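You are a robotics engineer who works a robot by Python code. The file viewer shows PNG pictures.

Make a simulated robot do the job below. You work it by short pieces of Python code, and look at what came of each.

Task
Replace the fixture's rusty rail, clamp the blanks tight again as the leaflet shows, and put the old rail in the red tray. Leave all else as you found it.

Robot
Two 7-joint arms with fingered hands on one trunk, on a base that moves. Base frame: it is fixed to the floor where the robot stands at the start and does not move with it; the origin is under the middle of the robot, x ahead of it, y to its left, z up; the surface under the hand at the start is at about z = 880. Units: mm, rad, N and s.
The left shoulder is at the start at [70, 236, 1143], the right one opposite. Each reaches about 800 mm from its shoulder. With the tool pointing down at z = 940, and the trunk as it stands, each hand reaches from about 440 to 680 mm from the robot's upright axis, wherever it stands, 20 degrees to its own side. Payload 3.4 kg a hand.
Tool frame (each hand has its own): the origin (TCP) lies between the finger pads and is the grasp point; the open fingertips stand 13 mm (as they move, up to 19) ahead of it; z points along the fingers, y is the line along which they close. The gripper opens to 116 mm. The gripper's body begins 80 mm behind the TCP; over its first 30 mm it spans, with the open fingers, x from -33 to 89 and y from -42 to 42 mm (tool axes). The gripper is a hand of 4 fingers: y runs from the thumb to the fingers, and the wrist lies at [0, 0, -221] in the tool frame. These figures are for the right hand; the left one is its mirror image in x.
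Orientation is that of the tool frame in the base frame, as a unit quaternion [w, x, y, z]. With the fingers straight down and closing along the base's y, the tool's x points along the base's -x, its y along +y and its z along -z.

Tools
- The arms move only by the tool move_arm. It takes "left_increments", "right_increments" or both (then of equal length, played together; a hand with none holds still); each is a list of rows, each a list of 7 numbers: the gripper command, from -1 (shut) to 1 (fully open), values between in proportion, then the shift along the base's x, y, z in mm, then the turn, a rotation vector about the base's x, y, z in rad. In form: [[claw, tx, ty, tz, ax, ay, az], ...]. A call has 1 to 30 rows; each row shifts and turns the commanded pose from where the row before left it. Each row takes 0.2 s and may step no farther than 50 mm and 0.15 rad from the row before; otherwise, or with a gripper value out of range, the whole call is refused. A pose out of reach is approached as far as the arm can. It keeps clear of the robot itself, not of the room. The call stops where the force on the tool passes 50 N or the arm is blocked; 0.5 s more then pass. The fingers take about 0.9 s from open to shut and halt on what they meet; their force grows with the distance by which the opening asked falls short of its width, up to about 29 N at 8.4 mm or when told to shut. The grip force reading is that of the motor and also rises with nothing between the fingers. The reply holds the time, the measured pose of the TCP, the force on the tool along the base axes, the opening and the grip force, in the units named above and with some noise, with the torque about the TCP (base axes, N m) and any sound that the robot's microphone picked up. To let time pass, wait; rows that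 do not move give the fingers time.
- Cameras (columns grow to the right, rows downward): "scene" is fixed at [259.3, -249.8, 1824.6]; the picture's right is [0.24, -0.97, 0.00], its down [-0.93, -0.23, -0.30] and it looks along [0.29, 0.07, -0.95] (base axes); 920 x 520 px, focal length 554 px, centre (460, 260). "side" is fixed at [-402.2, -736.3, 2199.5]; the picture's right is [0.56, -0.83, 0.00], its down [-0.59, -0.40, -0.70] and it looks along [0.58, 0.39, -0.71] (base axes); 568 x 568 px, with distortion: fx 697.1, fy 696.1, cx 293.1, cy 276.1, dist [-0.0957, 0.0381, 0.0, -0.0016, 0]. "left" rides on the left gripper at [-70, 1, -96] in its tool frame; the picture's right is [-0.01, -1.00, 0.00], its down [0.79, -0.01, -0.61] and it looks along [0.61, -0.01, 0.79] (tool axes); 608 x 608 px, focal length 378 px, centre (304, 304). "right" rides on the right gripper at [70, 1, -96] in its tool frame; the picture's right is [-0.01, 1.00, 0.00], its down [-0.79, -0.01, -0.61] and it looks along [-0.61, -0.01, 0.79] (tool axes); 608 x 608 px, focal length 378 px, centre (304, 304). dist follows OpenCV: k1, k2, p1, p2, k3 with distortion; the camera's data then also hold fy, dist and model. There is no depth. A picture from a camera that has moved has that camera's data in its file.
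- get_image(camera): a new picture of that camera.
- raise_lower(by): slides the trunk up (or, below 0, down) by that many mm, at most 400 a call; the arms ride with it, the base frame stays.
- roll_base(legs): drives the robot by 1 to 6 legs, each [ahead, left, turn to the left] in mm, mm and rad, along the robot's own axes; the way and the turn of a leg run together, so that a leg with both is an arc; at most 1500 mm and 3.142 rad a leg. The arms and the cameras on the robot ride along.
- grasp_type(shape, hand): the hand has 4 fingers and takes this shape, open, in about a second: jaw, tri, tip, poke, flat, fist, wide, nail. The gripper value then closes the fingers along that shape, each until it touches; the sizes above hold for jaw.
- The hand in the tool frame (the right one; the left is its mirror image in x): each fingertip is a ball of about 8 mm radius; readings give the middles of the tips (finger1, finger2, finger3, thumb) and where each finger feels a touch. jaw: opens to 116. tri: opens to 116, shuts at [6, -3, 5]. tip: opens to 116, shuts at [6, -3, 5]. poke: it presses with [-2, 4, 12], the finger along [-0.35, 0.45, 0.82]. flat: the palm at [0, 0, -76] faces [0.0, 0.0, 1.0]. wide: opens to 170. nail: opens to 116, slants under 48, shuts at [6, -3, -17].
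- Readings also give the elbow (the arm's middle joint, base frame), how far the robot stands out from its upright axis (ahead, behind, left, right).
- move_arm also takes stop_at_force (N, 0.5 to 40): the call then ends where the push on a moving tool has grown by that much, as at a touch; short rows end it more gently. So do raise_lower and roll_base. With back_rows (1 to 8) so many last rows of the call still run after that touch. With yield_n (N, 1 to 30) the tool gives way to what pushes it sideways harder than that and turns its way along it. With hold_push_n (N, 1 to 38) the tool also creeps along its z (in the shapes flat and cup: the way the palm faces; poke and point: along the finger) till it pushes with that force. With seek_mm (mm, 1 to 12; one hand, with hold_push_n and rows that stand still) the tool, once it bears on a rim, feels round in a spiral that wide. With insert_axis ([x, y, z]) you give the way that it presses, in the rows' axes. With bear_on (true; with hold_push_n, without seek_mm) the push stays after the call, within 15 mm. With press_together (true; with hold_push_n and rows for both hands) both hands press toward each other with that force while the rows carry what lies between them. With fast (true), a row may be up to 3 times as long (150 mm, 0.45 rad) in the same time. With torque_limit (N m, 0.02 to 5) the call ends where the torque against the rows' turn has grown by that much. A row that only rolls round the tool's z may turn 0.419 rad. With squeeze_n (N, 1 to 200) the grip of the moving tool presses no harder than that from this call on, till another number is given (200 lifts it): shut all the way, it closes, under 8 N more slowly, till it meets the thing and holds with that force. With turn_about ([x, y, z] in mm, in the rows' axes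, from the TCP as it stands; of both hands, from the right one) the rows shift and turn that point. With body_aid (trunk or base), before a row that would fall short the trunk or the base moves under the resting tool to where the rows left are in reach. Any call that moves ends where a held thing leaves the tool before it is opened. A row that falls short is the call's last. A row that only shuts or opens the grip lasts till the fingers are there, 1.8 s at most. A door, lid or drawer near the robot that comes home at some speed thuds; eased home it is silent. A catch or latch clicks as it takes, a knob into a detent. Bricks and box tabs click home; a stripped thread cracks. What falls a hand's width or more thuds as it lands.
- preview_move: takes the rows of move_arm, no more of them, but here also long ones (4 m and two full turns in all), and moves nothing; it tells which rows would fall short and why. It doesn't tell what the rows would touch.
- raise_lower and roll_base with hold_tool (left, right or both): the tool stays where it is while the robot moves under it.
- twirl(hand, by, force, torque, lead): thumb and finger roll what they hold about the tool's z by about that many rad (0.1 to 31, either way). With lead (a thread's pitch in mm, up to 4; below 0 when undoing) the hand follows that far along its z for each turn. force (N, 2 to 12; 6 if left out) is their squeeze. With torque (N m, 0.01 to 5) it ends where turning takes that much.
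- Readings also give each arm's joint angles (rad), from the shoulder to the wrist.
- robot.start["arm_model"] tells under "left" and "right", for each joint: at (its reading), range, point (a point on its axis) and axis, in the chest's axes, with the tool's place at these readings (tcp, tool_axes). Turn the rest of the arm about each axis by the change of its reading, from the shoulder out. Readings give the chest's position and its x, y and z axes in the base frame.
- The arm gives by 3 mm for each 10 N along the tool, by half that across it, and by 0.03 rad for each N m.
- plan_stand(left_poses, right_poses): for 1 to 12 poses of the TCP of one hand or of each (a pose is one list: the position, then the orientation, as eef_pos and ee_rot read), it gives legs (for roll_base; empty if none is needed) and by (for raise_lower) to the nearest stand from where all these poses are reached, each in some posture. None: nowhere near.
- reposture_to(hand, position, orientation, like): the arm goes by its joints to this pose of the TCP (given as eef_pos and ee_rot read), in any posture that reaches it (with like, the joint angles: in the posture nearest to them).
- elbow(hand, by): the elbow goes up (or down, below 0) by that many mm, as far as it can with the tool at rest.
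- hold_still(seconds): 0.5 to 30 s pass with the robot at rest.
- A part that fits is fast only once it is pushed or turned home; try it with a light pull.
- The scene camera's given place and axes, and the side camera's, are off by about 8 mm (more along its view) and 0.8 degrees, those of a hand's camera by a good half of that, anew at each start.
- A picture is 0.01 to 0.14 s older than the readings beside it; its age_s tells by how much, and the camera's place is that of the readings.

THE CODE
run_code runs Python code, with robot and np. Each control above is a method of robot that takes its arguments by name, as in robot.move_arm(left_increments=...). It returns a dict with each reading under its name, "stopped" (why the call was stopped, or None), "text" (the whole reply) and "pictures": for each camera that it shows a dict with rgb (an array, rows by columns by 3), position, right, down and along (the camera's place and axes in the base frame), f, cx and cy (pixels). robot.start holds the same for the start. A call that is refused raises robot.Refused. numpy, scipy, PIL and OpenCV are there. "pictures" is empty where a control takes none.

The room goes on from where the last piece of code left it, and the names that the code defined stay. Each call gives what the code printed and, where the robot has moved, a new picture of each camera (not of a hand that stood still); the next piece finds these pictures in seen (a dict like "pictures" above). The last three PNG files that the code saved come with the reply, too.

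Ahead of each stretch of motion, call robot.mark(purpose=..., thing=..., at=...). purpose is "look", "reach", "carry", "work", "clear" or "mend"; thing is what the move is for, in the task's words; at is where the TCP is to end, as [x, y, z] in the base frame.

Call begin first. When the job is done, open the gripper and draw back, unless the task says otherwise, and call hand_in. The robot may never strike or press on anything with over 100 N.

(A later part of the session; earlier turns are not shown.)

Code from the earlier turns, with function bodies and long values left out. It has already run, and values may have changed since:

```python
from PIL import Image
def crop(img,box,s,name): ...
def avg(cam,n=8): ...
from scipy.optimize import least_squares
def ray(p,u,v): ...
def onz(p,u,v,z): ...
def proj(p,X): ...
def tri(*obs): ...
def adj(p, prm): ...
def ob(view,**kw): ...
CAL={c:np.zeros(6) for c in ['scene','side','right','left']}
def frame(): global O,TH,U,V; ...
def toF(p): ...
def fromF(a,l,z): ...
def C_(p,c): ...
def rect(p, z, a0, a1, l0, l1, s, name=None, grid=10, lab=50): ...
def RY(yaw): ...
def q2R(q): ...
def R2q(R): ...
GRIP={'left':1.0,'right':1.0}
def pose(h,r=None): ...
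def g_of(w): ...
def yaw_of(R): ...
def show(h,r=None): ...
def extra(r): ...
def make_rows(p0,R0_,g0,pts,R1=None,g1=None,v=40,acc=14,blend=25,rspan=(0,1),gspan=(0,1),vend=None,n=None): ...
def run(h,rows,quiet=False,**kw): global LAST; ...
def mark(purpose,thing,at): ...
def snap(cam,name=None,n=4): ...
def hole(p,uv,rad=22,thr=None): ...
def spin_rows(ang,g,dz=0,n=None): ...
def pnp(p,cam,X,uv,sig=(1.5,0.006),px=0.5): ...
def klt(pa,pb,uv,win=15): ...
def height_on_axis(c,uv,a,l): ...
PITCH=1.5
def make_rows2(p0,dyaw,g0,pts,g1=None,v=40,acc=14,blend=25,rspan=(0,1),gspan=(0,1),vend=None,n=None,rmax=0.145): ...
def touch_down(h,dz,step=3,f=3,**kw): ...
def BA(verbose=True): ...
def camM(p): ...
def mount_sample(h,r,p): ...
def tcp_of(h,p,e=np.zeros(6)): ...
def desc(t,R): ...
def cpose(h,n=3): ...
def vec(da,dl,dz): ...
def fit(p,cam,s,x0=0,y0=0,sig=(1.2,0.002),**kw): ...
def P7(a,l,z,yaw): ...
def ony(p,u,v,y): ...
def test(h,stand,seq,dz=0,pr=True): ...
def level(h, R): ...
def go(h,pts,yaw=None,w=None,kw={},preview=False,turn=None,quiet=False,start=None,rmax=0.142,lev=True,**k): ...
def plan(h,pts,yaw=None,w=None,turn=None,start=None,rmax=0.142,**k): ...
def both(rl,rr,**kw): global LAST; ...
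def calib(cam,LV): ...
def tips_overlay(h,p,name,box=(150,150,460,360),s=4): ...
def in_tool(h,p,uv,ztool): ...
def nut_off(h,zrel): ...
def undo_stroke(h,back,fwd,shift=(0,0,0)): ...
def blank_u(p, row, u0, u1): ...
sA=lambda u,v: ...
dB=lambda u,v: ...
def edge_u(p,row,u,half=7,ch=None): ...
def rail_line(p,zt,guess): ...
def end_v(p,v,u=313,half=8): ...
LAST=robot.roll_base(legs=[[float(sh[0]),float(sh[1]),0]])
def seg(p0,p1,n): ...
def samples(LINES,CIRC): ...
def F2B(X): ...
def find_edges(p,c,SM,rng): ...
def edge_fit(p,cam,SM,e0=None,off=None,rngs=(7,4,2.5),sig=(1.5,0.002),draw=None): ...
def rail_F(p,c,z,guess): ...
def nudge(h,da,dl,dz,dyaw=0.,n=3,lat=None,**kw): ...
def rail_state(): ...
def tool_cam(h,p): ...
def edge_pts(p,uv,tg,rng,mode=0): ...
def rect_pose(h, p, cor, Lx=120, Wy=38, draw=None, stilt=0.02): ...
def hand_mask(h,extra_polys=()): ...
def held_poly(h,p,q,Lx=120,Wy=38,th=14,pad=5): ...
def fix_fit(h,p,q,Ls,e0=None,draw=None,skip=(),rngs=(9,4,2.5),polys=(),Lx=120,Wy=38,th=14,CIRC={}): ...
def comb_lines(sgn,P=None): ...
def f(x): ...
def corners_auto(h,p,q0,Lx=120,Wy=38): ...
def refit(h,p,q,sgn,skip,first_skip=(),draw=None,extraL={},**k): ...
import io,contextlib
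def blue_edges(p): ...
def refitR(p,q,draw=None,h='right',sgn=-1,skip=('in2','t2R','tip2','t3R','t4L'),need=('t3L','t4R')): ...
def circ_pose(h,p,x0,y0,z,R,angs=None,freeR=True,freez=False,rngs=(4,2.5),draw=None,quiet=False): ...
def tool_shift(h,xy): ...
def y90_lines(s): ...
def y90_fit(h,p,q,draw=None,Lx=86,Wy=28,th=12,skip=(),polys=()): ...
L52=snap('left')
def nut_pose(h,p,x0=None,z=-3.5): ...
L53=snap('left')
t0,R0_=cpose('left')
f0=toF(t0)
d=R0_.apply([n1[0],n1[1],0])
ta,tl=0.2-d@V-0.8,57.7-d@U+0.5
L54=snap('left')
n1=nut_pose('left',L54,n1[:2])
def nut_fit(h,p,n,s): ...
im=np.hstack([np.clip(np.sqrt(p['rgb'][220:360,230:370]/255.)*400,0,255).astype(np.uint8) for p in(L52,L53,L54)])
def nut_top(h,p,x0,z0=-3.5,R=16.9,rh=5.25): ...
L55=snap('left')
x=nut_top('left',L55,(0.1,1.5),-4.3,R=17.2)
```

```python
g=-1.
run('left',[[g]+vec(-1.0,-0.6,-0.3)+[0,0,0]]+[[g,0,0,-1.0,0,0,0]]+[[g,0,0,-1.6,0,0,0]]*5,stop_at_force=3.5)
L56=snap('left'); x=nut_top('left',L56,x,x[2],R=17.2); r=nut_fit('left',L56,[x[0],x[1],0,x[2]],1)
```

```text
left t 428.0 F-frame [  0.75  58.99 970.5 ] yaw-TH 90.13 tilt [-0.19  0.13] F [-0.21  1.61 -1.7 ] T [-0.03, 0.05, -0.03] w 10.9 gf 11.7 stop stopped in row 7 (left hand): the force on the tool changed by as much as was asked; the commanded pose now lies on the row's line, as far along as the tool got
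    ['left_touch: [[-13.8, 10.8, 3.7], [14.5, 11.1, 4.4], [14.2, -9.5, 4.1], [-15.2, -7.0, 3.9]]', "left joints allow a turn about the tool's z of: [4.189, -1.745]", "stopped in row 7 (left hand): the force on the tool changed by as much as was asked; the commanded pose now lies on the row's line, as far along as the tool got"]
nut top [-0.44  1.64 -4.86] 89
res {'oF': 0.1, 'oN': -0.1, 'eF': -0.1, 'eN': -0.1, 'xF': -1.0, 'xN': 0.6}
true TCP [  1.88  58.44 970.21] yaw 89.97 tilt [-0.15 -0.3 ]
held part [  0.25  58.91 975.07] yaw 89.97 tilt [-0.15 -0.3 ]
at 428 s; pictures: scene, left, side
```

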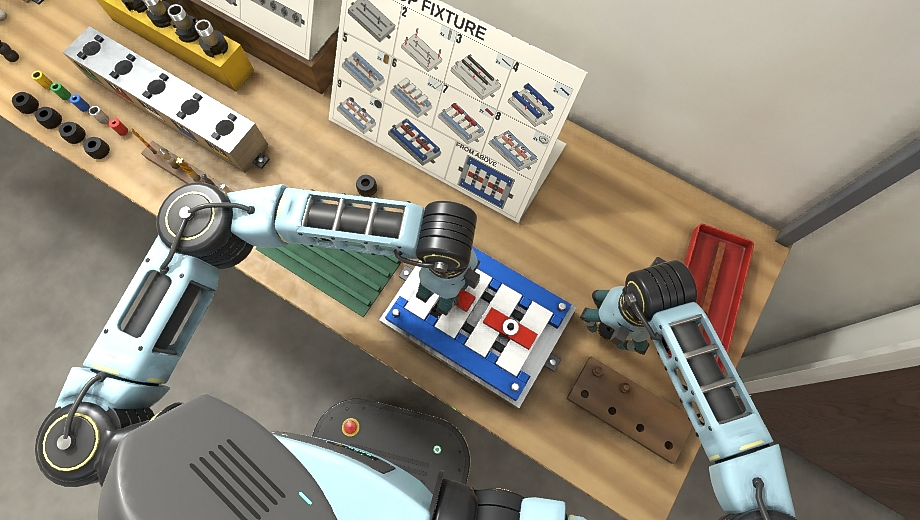

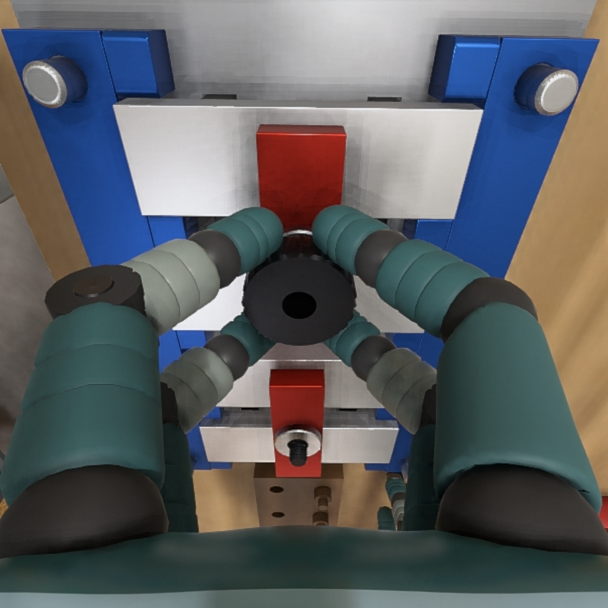

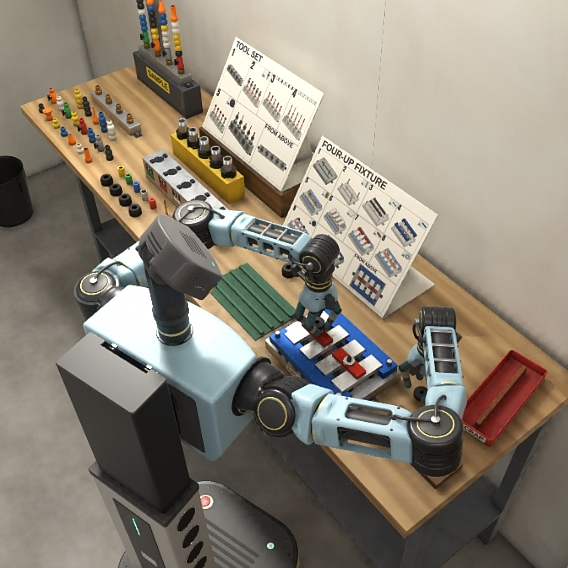

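```python
mark('work','nut',(0,58,965))
p_,R_=pose('left',LAST); ax=R_.apply([0.0,1.3,0]); 
n=27; rows=[[-1,0,0,0,0,0,-0.145]]*n
run('left',rows,hold_push_n=3,torque_limit=0.25,turn_about=[float(v) for v in ax])
L57=snap('left'); x=nut_top('left',L57,x,x[2],R=17.2); print(desc(*cpose('left')))
```

```text
left t 434.1 F-frame [ -1.43  59.22 969.8 ] yaw-TH -134.14 tilt [0.1  0.06] F [ 0.02 -2.62  1.7 ] T [0.04, 0.01, 0.0] w 10.9 gf 11.8 stop None
    ['left_touch: [[-14.3, 12.0, 3.8], [14.9, 10.9, 3.4], [14.8, -10.2, 3.9], [-15.3, -7.1, 3.8]]', "left joints allow a turn about the tool's z of: [0.175, -5.76]"]
nut top [ 0.17  1.69 -4.49] 82
[ -1.43  61.36 969.95] yaw -134.12 tilt [-0.04  0.2 ]
at 434 s; pictures: scene, left, side
```

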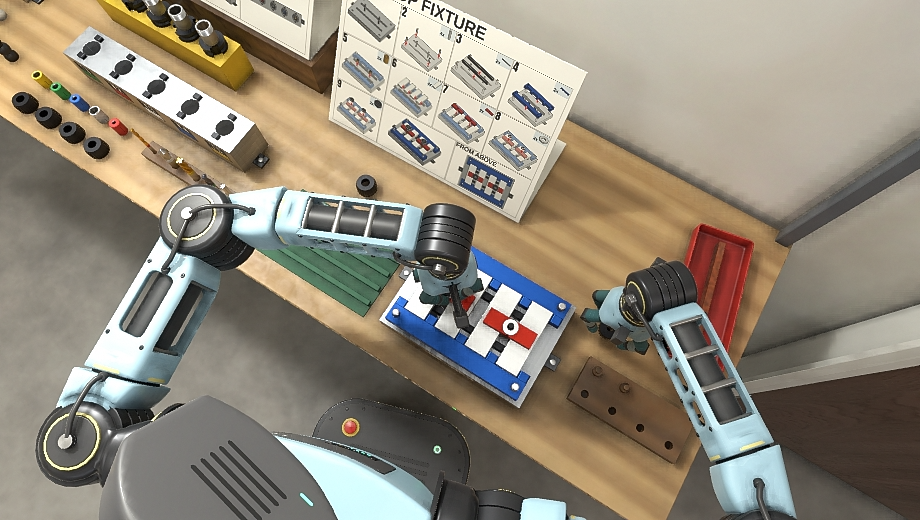

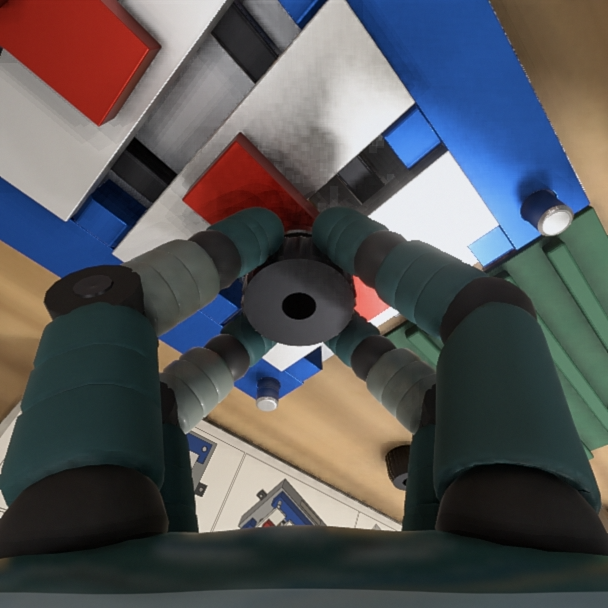

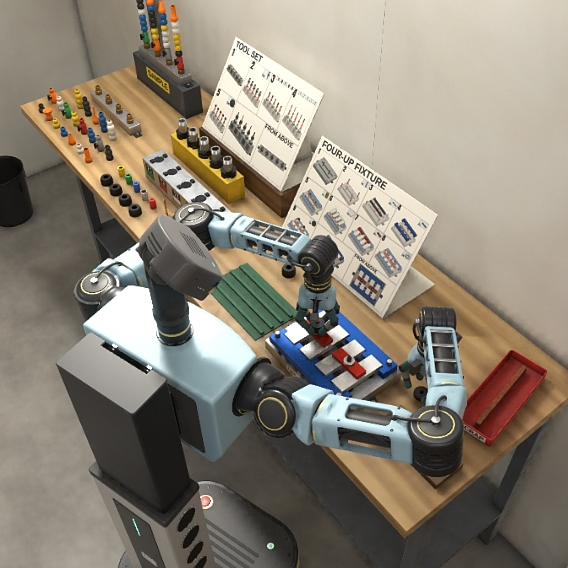

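```python
p_,R_=pose('left',LAST); s=R_.apply([0.3,1.3,0]); s[2]=0.5
rows=[[g_of(29)]+[0.,0.,0.,0,0,0]]+[[g_of(29)]+[float(v) for v in s]+[0,0,0]]+spin_rows(5.5,g_of(29))
run('left',rows)
L58=snap('left'); x=nut_top('left',L58,(0,0.4),-4.0,R=17.2); crop(L58['rgb'],(0,0,608,520),2,'a.png')
```

```text
left t 438.6 F-frame [  0.24  57.66 969.4 ] yaw-TH 180.96 tilt [-0.02  0.11] F [ 0.35  0.22 -0.5 ] T [-0.01, 0.04, 0.02] w 29.9 gf 0.0 stop None
    ["left joints allow a turn about the tool's z of: [5.76, -0.175]"]
nut top [-0.67  0.3  -4.9 ] 89
at 439 s; pictures: scene, left, side, a.png
```

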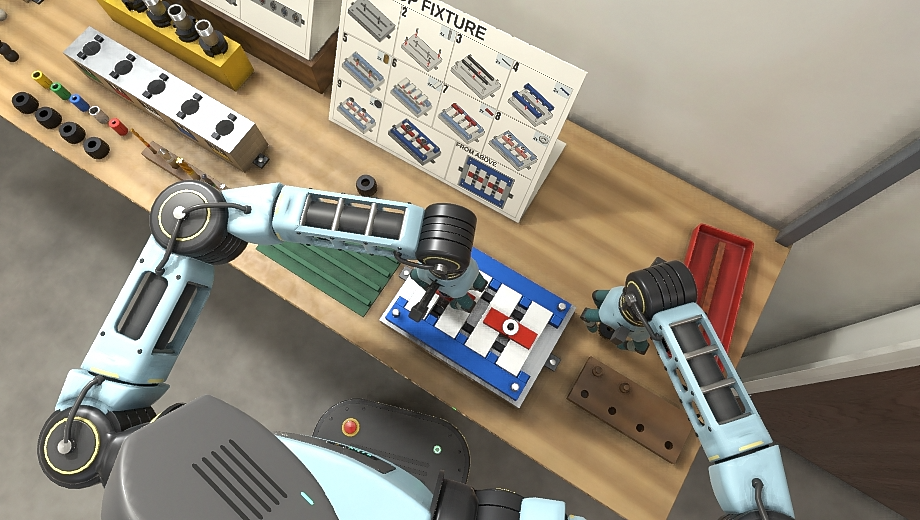

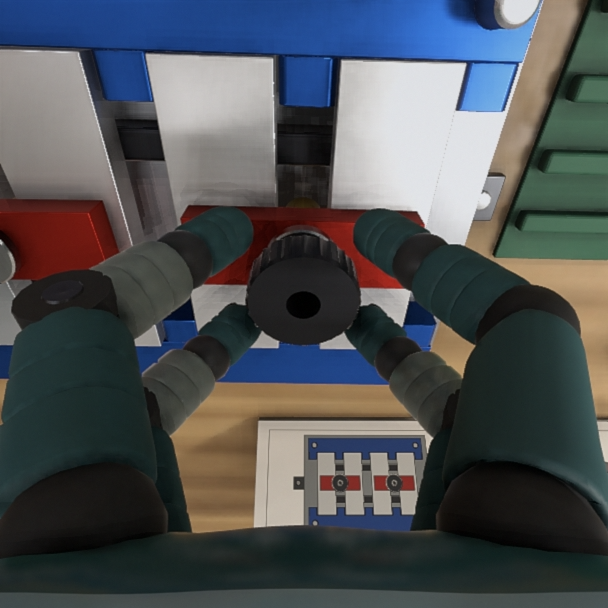

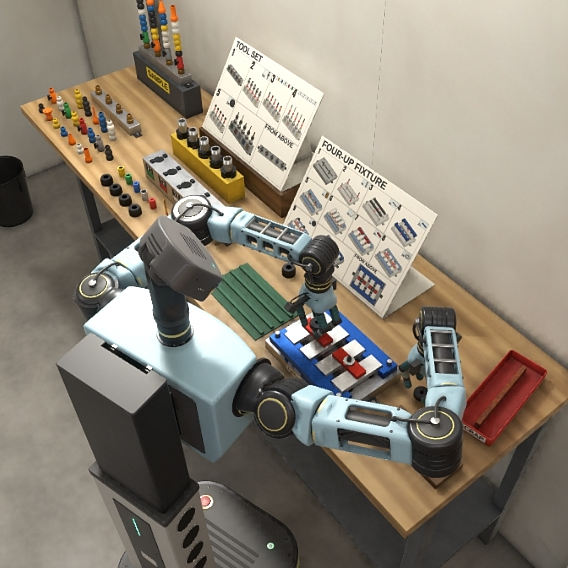

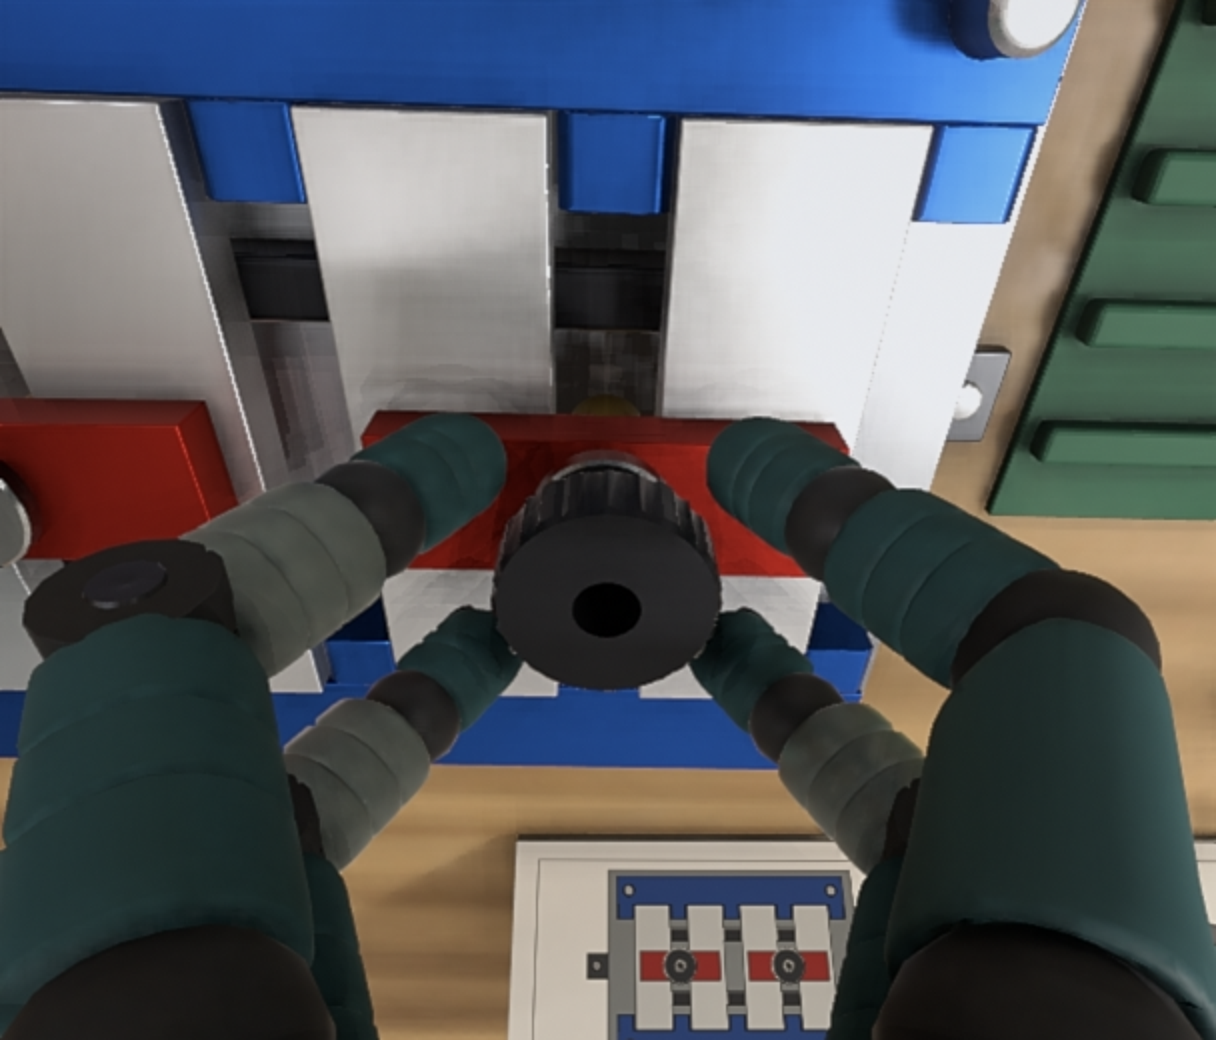

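```python
def nut_height(h,p,x,sgn,al,skip=None):
    pb=blue_edges(p); pb['rgb']=pb['rgb'].astype(np.uint8); qn=np.r_[x[0],x[1],x[2],0,0,0]; Ls=comb_lines(sgn)
    keep=[k for k in Ls if k.startswith('tip') or k=='out']+(['t1L','t1R','t0L','t2R'] if al[1]>0 else ['t3L','t3R','t4R','t2L'])
    Ls={k:Ls[k] for k in keep}
    with contextlib.redirect_stdout(io.StringIO()):
        r=fix_fit(h,pb,qn,Ls,rngs=(10,6,4),Lx=36,Wy=36,th=21); r=fix_fit(h,pb,qn,Ls,e0=r[0],rngs=(4,3,2.5),Lx=36,Wy=36,th=21)
    c=adj(p,CAL[h]+r[0]); uv=proj(tool_cam(h,p),np.array([x]))
    print('TCP',desc(*r[1]),'nut top on axis',height_on_axis(c,uv,*al),'by size',toF(r[2][0]))
nut_height('left',L58,x,-1,(-0.15,58))
def grip_turn(h,ang,sq=12,push=3,tl=0.25):
    run(h,[[-1,0,0,0,0,0,0]],squeeze_n=sq,quiet=True)
    return run(h,spin_rows(-ang,-1),hold_push_n=push,torque_limit=tl)
grip_turn('left',5.5)
L59=snap('left',n=2); x=nut_top('left',L59,x,x[2],R=17.2)
```

```text
TCP [  0.42  58.47 971.46] yaw -179.20 tilt [-0.23  0.4 ] nut top on axis (np.float64(976.249999999967), np.float64(0.4364800937700319)) by size [ -0.23  58.13 976.36]
left t 443.4 F-frame [ -0.04  60.41 967.5 ] yaw-TH -134.25 tilt [0.1  0.06] F [ 1.96 -1.15  2.  ] T [-0.02, -0.05, 0.05] w 14.8 gf 11.9 stop None
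    ['left_touch: [[-14.1, 9.8, 4.1], [13.7, 11.4, 4.1], [14.5, -10.0, 4.0], [-15.9, -10.0, 3.0]]', "left joints allow a turn about the tool's z of: [0.175, -5.76]"]
nut top [-0.42  0.52 -5.61] 83
at 443 s; pictures: scene, left, side
```

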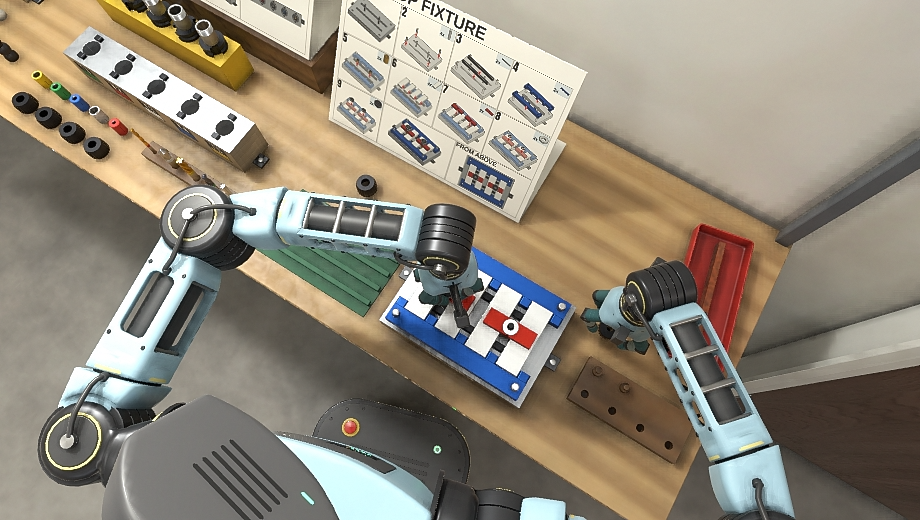

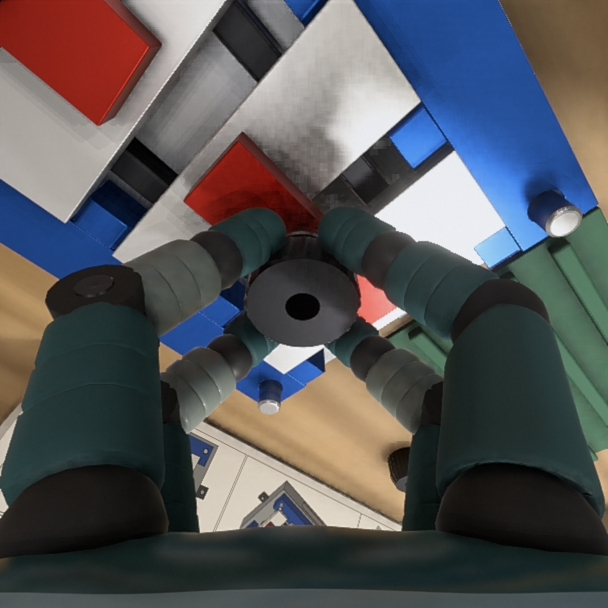

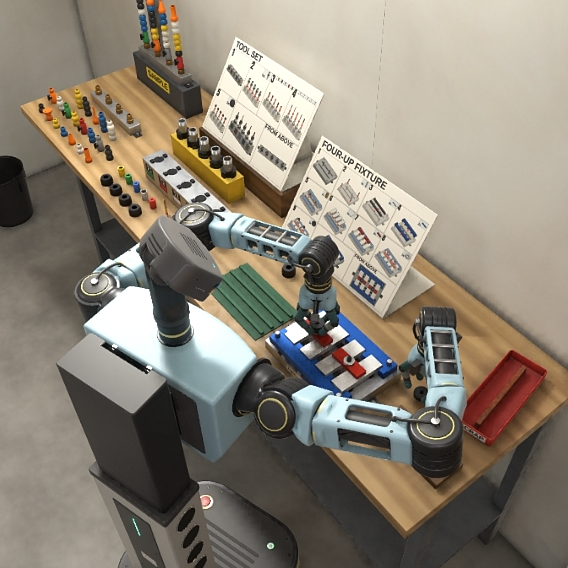

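```python
def wind_back(h,ang,dz=0.8,shift=(0,0)):
    return run(h,[[g_of(29)]+vec(shift[0],shift[1],dz)+[0,0,0]]+spin_rows(ang,g_of(29)),quiet=True)
wind_back('left',5.5,dz=1.2); show('left')
L60=snap('left'); x=nut_top('left',L60,(-0.4,0.4),-4.5,R=17.2); nut_height('left',L60,x,-1,(-0.15,58))
```

```text
left t 447.0 F-frame [ -0.39  59.56 967.3 ] yaw-TH 180.71 tilt [-0.23 -0.04] F [ 0.7   0.76 -0.8 ] T [0.04, -0.01, 0.03] w 28.7 gf 0.0 stop None
nut top [-0.05  1.39 -5.63] 79
TCP [  0.27  59.5  968.82] yaw -179.38 tilt [-0.52  0.17] nut top on axis (np.float64(974.9999999999682), np.float64(0.2760412006335039)) by size [  0.29  58.09 974.45]
at 447 s; pictures: scene, left, side
```

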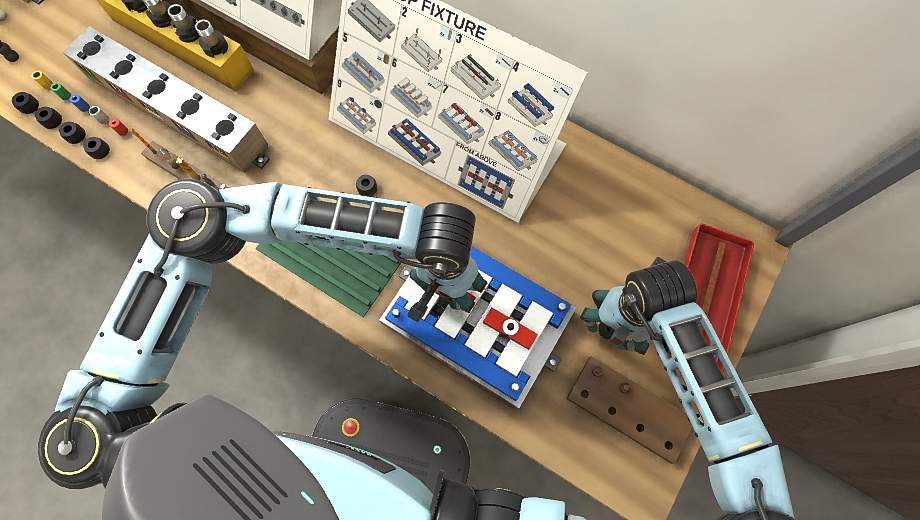

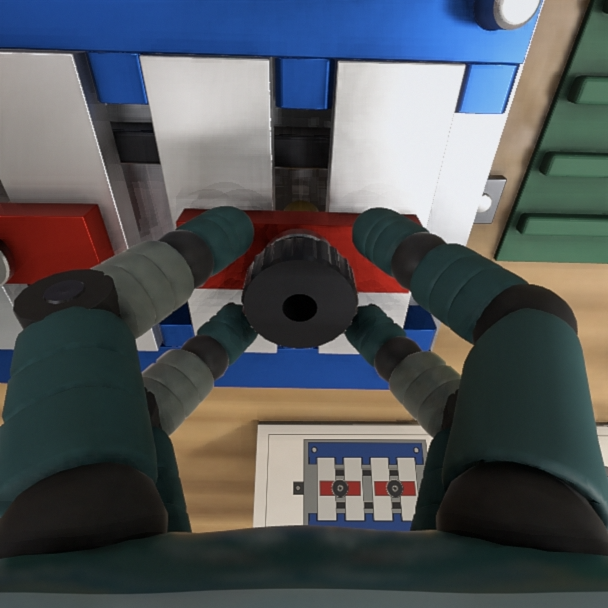

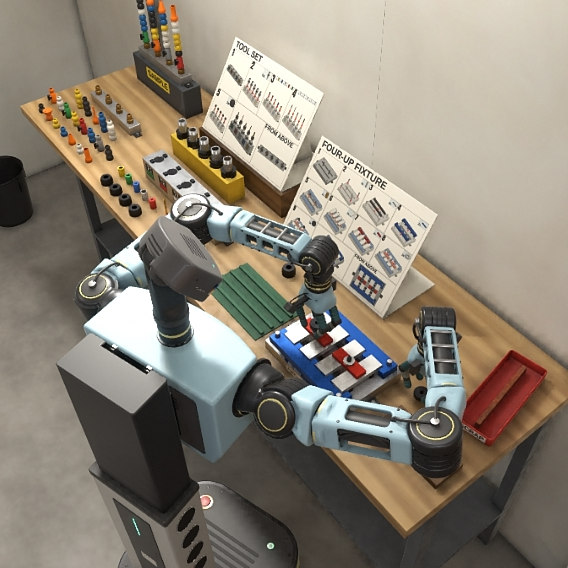

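```python
def stroke(h,x,ref,ang,sq=12,tl=0.25):
    p_,R_=pose(h,LAST); s=R_.apply([x[0]-ref[0],x[1]-ref[1],0]); s[2]=float(np.clip(-4.5-x[2],-1,1.2))
    rows=[]
    if np.linalg.norm(s)>0.45: run(h,[[GRIP[h]]+[float(v) for v in s]+[0,0,0],[-1,0,0,0,0,0,0]],squeeze_n=sq,quiet=True)
    else: run(h,[[-1,0,0,0,0,0,0]],squeeze_n=sq,quiet=True)
    y0=yaw_of(pose(h,LAST)[1]); r=run(h,spin_rows(-ang,-1,dz=-PITCH*ang/(2*np.pi)),torque_limit=tl)
    print('turned',(y0-yaw_of(pose(h,LAST)[1]))%(2*np.pi)); return r
stroke('left',x,(-0.4,0.4),5.5)
if LAST['stopped'] is None:
    wind_back('left',5.5,dz=0); show('left')
    L61=snap('left'); x=nut_top('left',L61,(-0.4,0.4),-4.5,R=17.2); nut_height('left',L61,x,-1,(-0.15,58))
```

```text
left t 451.9 F-frame [  1.28  57.69 965.6 ] yaw-TH -133.89 tilt [-0.06  0.1 ] F [ 0.07  1.07 -0.2 ] T [0.0, -0.01, 0.06] w 13.1 gf 9.1 stop None
    ['left_touch: [[-14.5, 11.4, 4.2], [14.0, 9.9, 3.5], [14.0, -10.2, 3.7], [-15.1, -8.9, 2.5]]', "left joints allow a turn about the tool's z of: [0.175, -5.76]"]
turned 5.490845488471724
left t 456.2 F-frame [  1.22  58.83 967.6 ] yaw-TH 180.96 tilt [-0.23 -0.04] F [-0.95  0.32  0.1 ] T [0.03, -0.02, -0.01] w 29.8 gf 0.0 stop None
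nut top [-0.48 -0.27 -4.22] 88
TCP [  0.52  57.91 969.21] yaw -179.30 tilt [-0.38  0.2 ] nut top on axis (np.float64(973.6999999999694), np.float64(0.4686689227820779)) by size [  0.06  58.15 973.43]
at 456 s; pictures: scene, side
```

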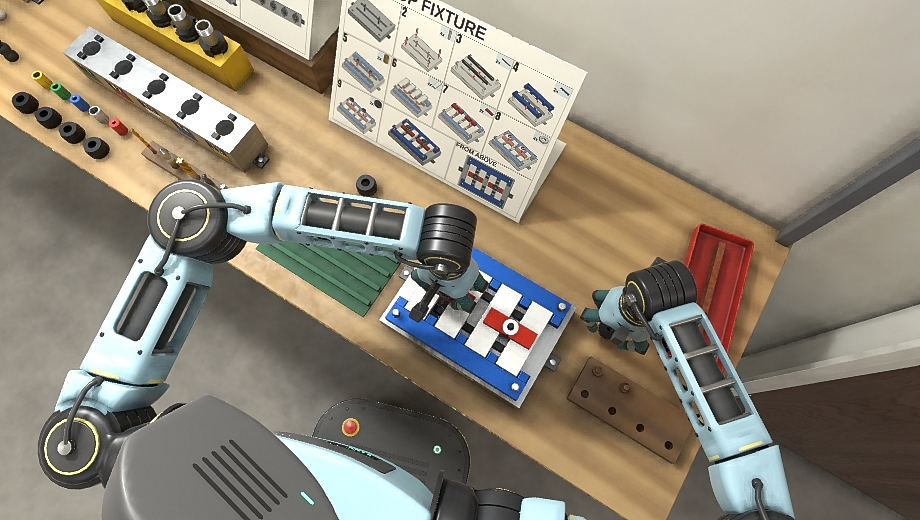

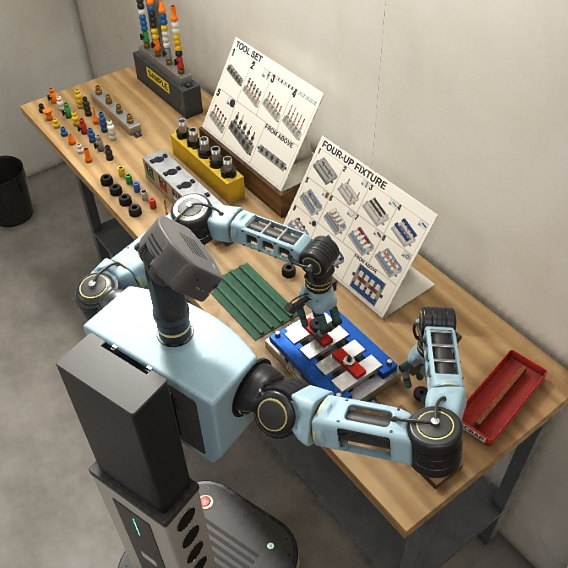

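```python
stroke('left',x,(-0.4,0.1),5.5)
if LAST['stopped'] is None:
    wind_back('left',5.5,dz=0); show('left')
    L62=snap('left'); x=nut_top('left',L62,(-0.4,0.4),-4.5,R=17.2); nut_height('left',L62,x,-1,(-0.15,58))
```

```text
left t 461.2 F-frame [  0.94  59.68 965.8 ] yaw-TH -134.14 tilt [-0.12  0.19] F [-2.94 -0.97  0.4 ] T [0.01, -0.01, 0.03] w 11.6 gf 11.8 stop None
    ['left_touch: [[-14.9, 9.7, 4.4], [14.3, 10.2, 3.6], [14.8, -10.0, 4.0], [-15.3, -7.5, 3.9]]', "left joints allow a turn about the tool's z of: [0.175, -5.76]"]
turned 5.497484690503228
left t 465.6 F-frame [  1.07  59.62 966.2 ] yaw-TH 181.18 tilt [-0.17  0.32] F [0.16 0.16 0.4 ] T [0.02, -0.01, -0.01] w 29.7 gf 0.1 stop None
nut top [-0.3   0.5  -4.73] 89
TCP [  0.41  58.65 967.24] yaw -179.01 tilt [-0.29  0.39] nut top on axis (np.float64(972.3499999999706), np.float64(0.318169033832619)) by size [  0.14  58.11 971.97]
at 466 s; pictures: scene, side
```

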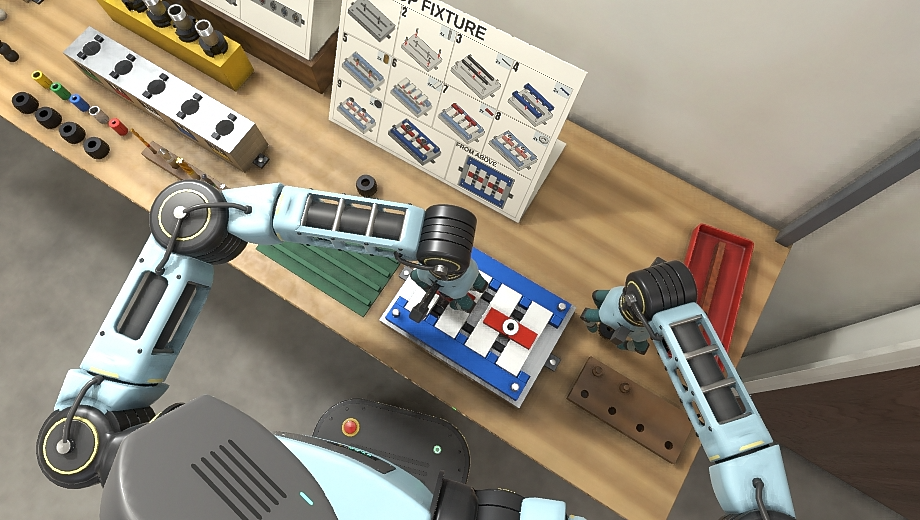

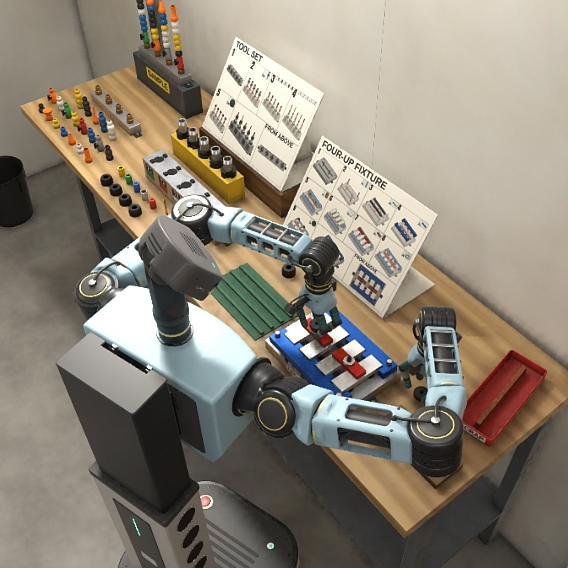

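```python
stroke('left',x,(-0.4,0.2),5.5,tl=0.15)
L63=snap('left'); crop(L63['rgb'],(0,0,608,520),2,'a.png')
```

```text
left t 470.7 F-frame [  1.12  58.48 963.6 ] yaw-TH -132.94 tilt [-0.1  -0.06] F [-0.79  1.11 -0.4 ] T [-0.03, 0.04, 0.13] w 14.1 gf 11.8 stop stopped in row 14 (left hand): the torque grew by the amount asked; the commanded pose is now the measured one
    ['left_touch: [[-14.4, 10.0, 3.5], [14.2, 9.5, 4.1], [14.2, -10.6, 4.0], [-14.3, -10.2, 2.8]]', "left joints allow a turn about the tool's z of: [0.175, -5.76]", 'stopped in row 14 (left hand): the torque grew by the amount asked; the commanded pose is now the measured one']
turned 5.480573254545077
at 471 s; pictures: scene, left, side, a.png
```

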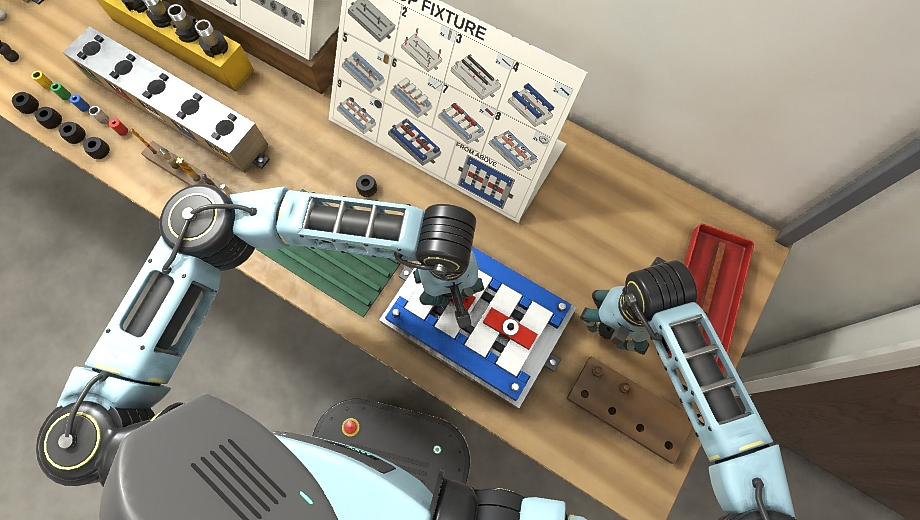

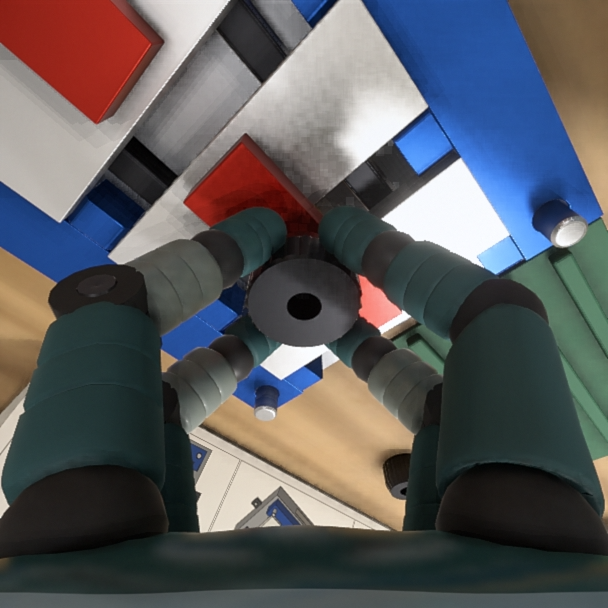

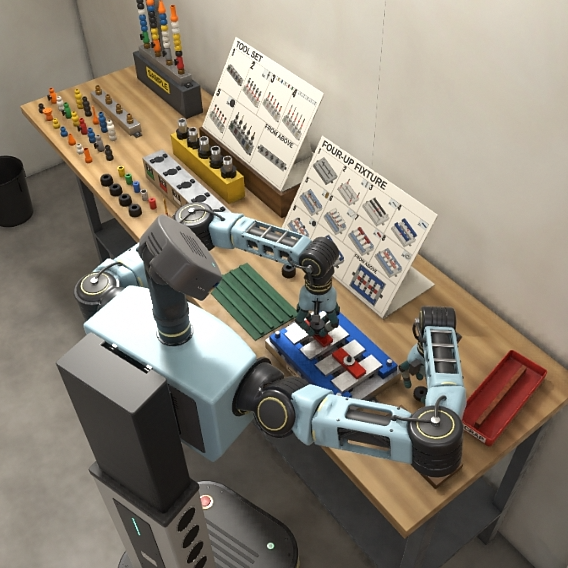

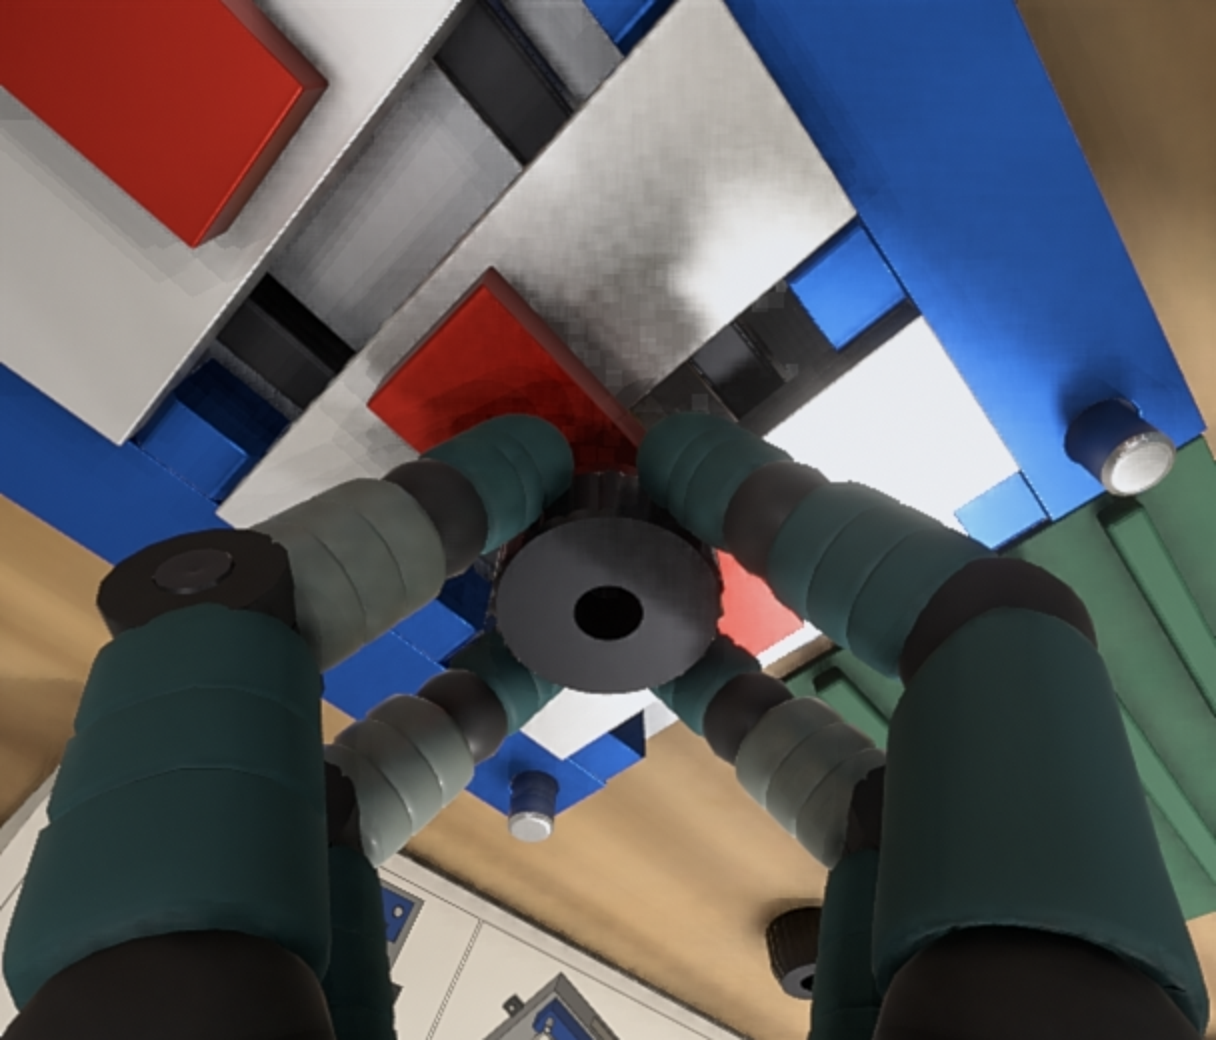

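```python
wind_back('left',2.33,dz=0); show('left')
L64=snap('left'); x=nut_top('left',L64,(-0.4,0.4),-4.5,R=17.2); nut_height('left',L64,x,1,(-0.15,58)); crop(L64['rgb'],(130,160,480,400),4,'a.png')
```

```text
left t 473.4 F-frame [  1.03  58.76 963.3 ] yaw-TH 0.60 tilt [-0.11 -0.02] F [ 0.6   0.41 -0.6 ] T [0.02, 0.02, 0.0] w 29.1 gf 0.2 stop None
nut top [ 0.13  0.6  -5.7 ] 85
TCP [ -0.52  57.33 964.59] yaw 0.40 tilt [ 0.22 -0.02] nut top on axis (np.float64(970.9499999999719), np.float64(0.198242760750162)) by size [ -0.68  57.93 970.29]
at 473 s; pictures: scene, left, side, a.png
```

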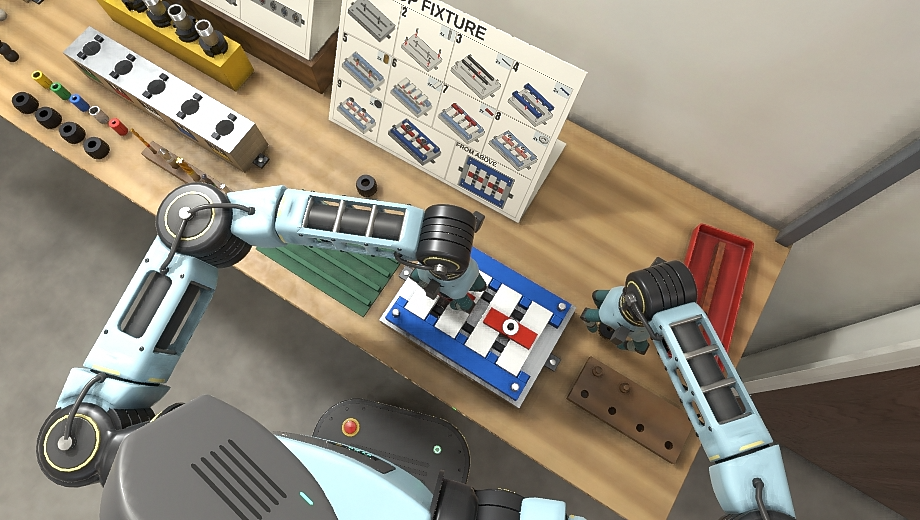

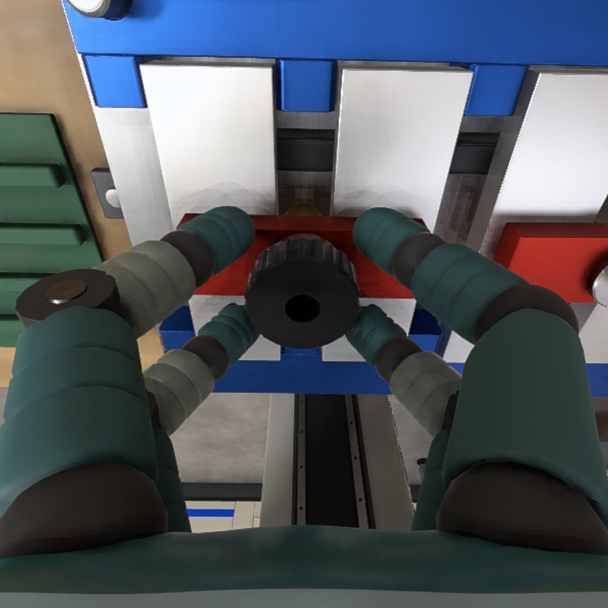

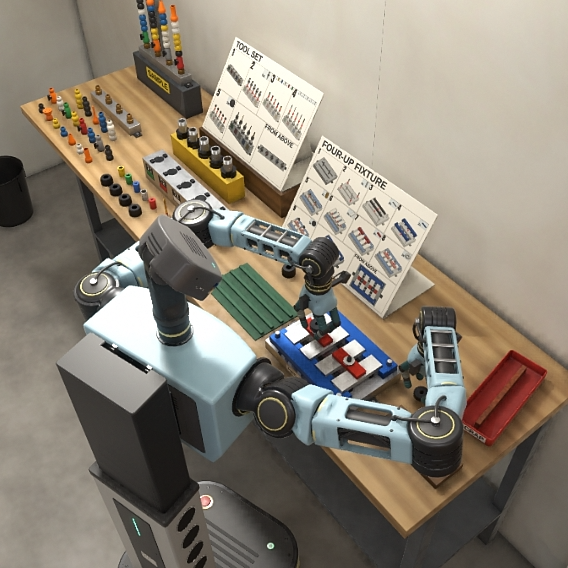

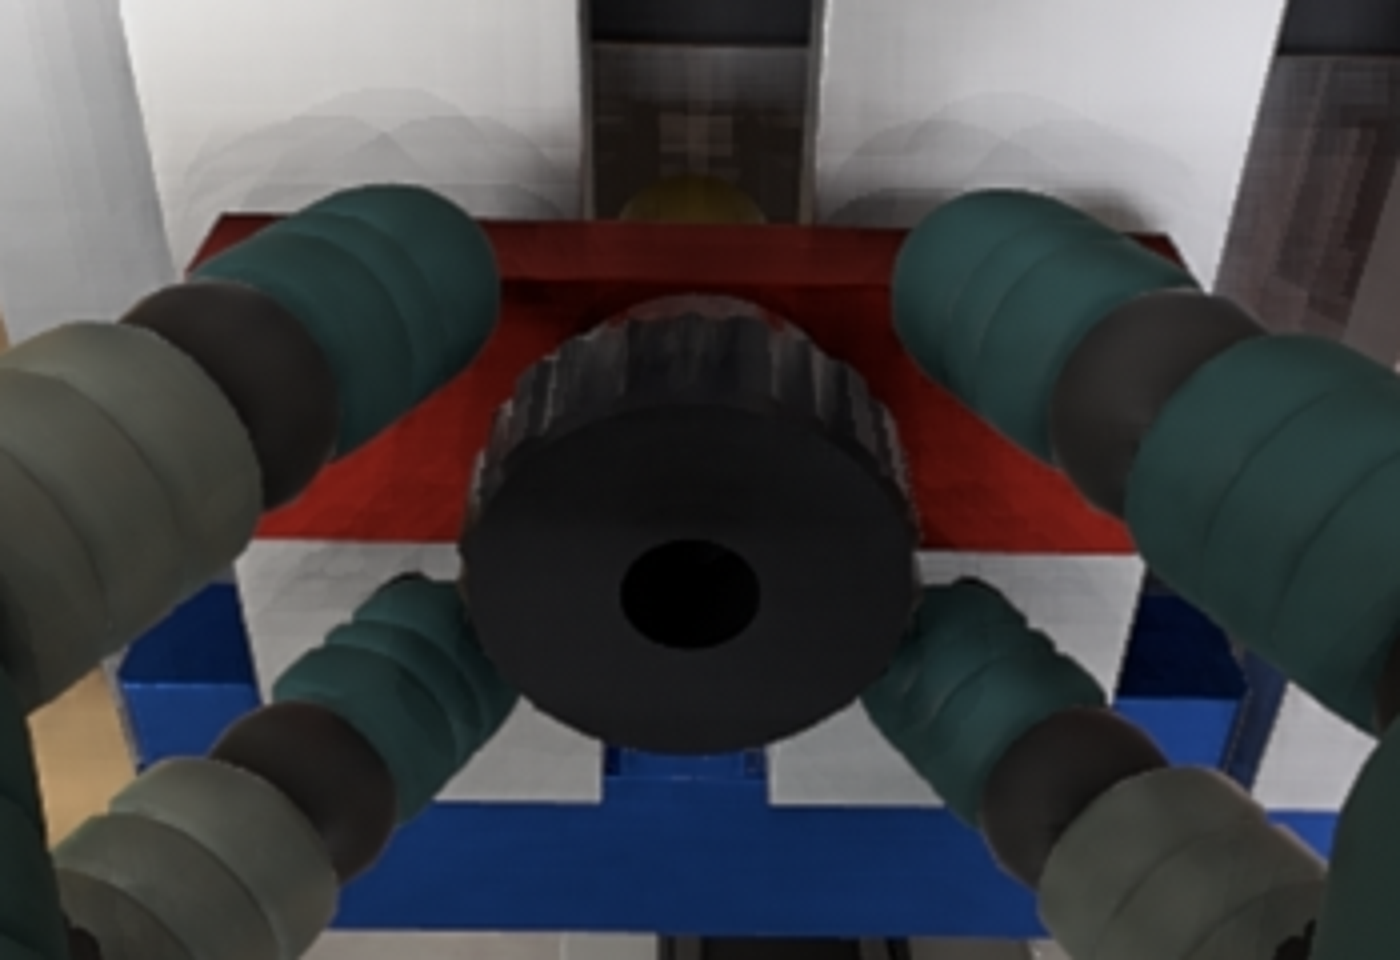

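```python
p_,R_=pose('left',LAST); s=R_.apply([x[0]+0.4,x[1]-0.3,0]); s[2]=0.6
run('left',[[GRIP['left']]+[float(v) for v in s]+[0,0,0],[-1,0,0,0,0,0,0]],squeeze_n=18,quiet=True); show('left')
La=snap('left')
y0=yaw_of(pose('left',LAST)[1])
run('left',[[-1,0,0,-0.012,0,0,-0.05]]*24,torque_limit=0.3)
print('turned',(y0-yaw_of(pose('left',LAST)[1]))%(2*np.pi))
Lb=snap('left')
im=np.hstack([np.clip(np.sqrt(p['rgb'][200:360,220:390]/255.)*400,0,255).astype(np.uint8) for p in(La,Lb)]); Image.fromarray(im).resize((1700,800),Image.BICUBIC).save('a.png')
for k in range(1,8):
    p=globals()['L%d'%k]; print(k,desc(*tcp_of('left',p)))
```

```text
left t 475.4 F-frame [ -0.04  59.15 962.5 ] yaw-TH 0.26 tilt [-0.02  0.11] F [-1.    1.77  0.3 ] T [0.02, -0.05, -0.07] w 14.0 gf 18.3 stop None
left t 479.8 F-frame [ -0.45  60.38 962.  ] yaw-TH -32.98 tilt [0.01 0.11] F [-2.17  2.44 -0.1 ] T [0.02, -0.01, 0.08] w 12.2 gf 18.3 stop stopped in row 14 (left hand): the torque grew by the amount asked; the commanded pose is now the measured one
    ['left_touch: [[-14.8, 11.5, 3.9], [14.4, 6.4, 2.6], [14.0, -8.4, 3.5], [-17.6, -7.3, 3.8]]', "left joints allow a turn about the tool's z of: [1.92, -4.014]", 'stopped in row 14 (left hand): the torque grew by the amount asked; the commanded pose is now the measured one']
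turned 0.5801059401682462
1 [  -4.16  133.02 1037.47] yaw 18.05 tilt [-0.1  -0.11]
2 [  1.26  60.34 988.55] yaw -125.04 tilt [-0.23  0.01]
3 [ -0.75  58.68 966.32] yaw -124.95 tilt [-0.04  0.05]
4 [  1.6   60.41 971.86] yaw -176.45 tilt [0.12 0.18]
5 [ -0.78  59.47 977.78] yaw -176.17 tilt [0.05 0.11]
6 [ -1.08  56.28 961.03] yaw 89.93 tilt [ 0.15 -0.02]
7 [  0.92  59.94 948.91] yaw 90.06 tilt [-0.2   0.24]
at 480 s; pictures: scene, left, side, a.png
```

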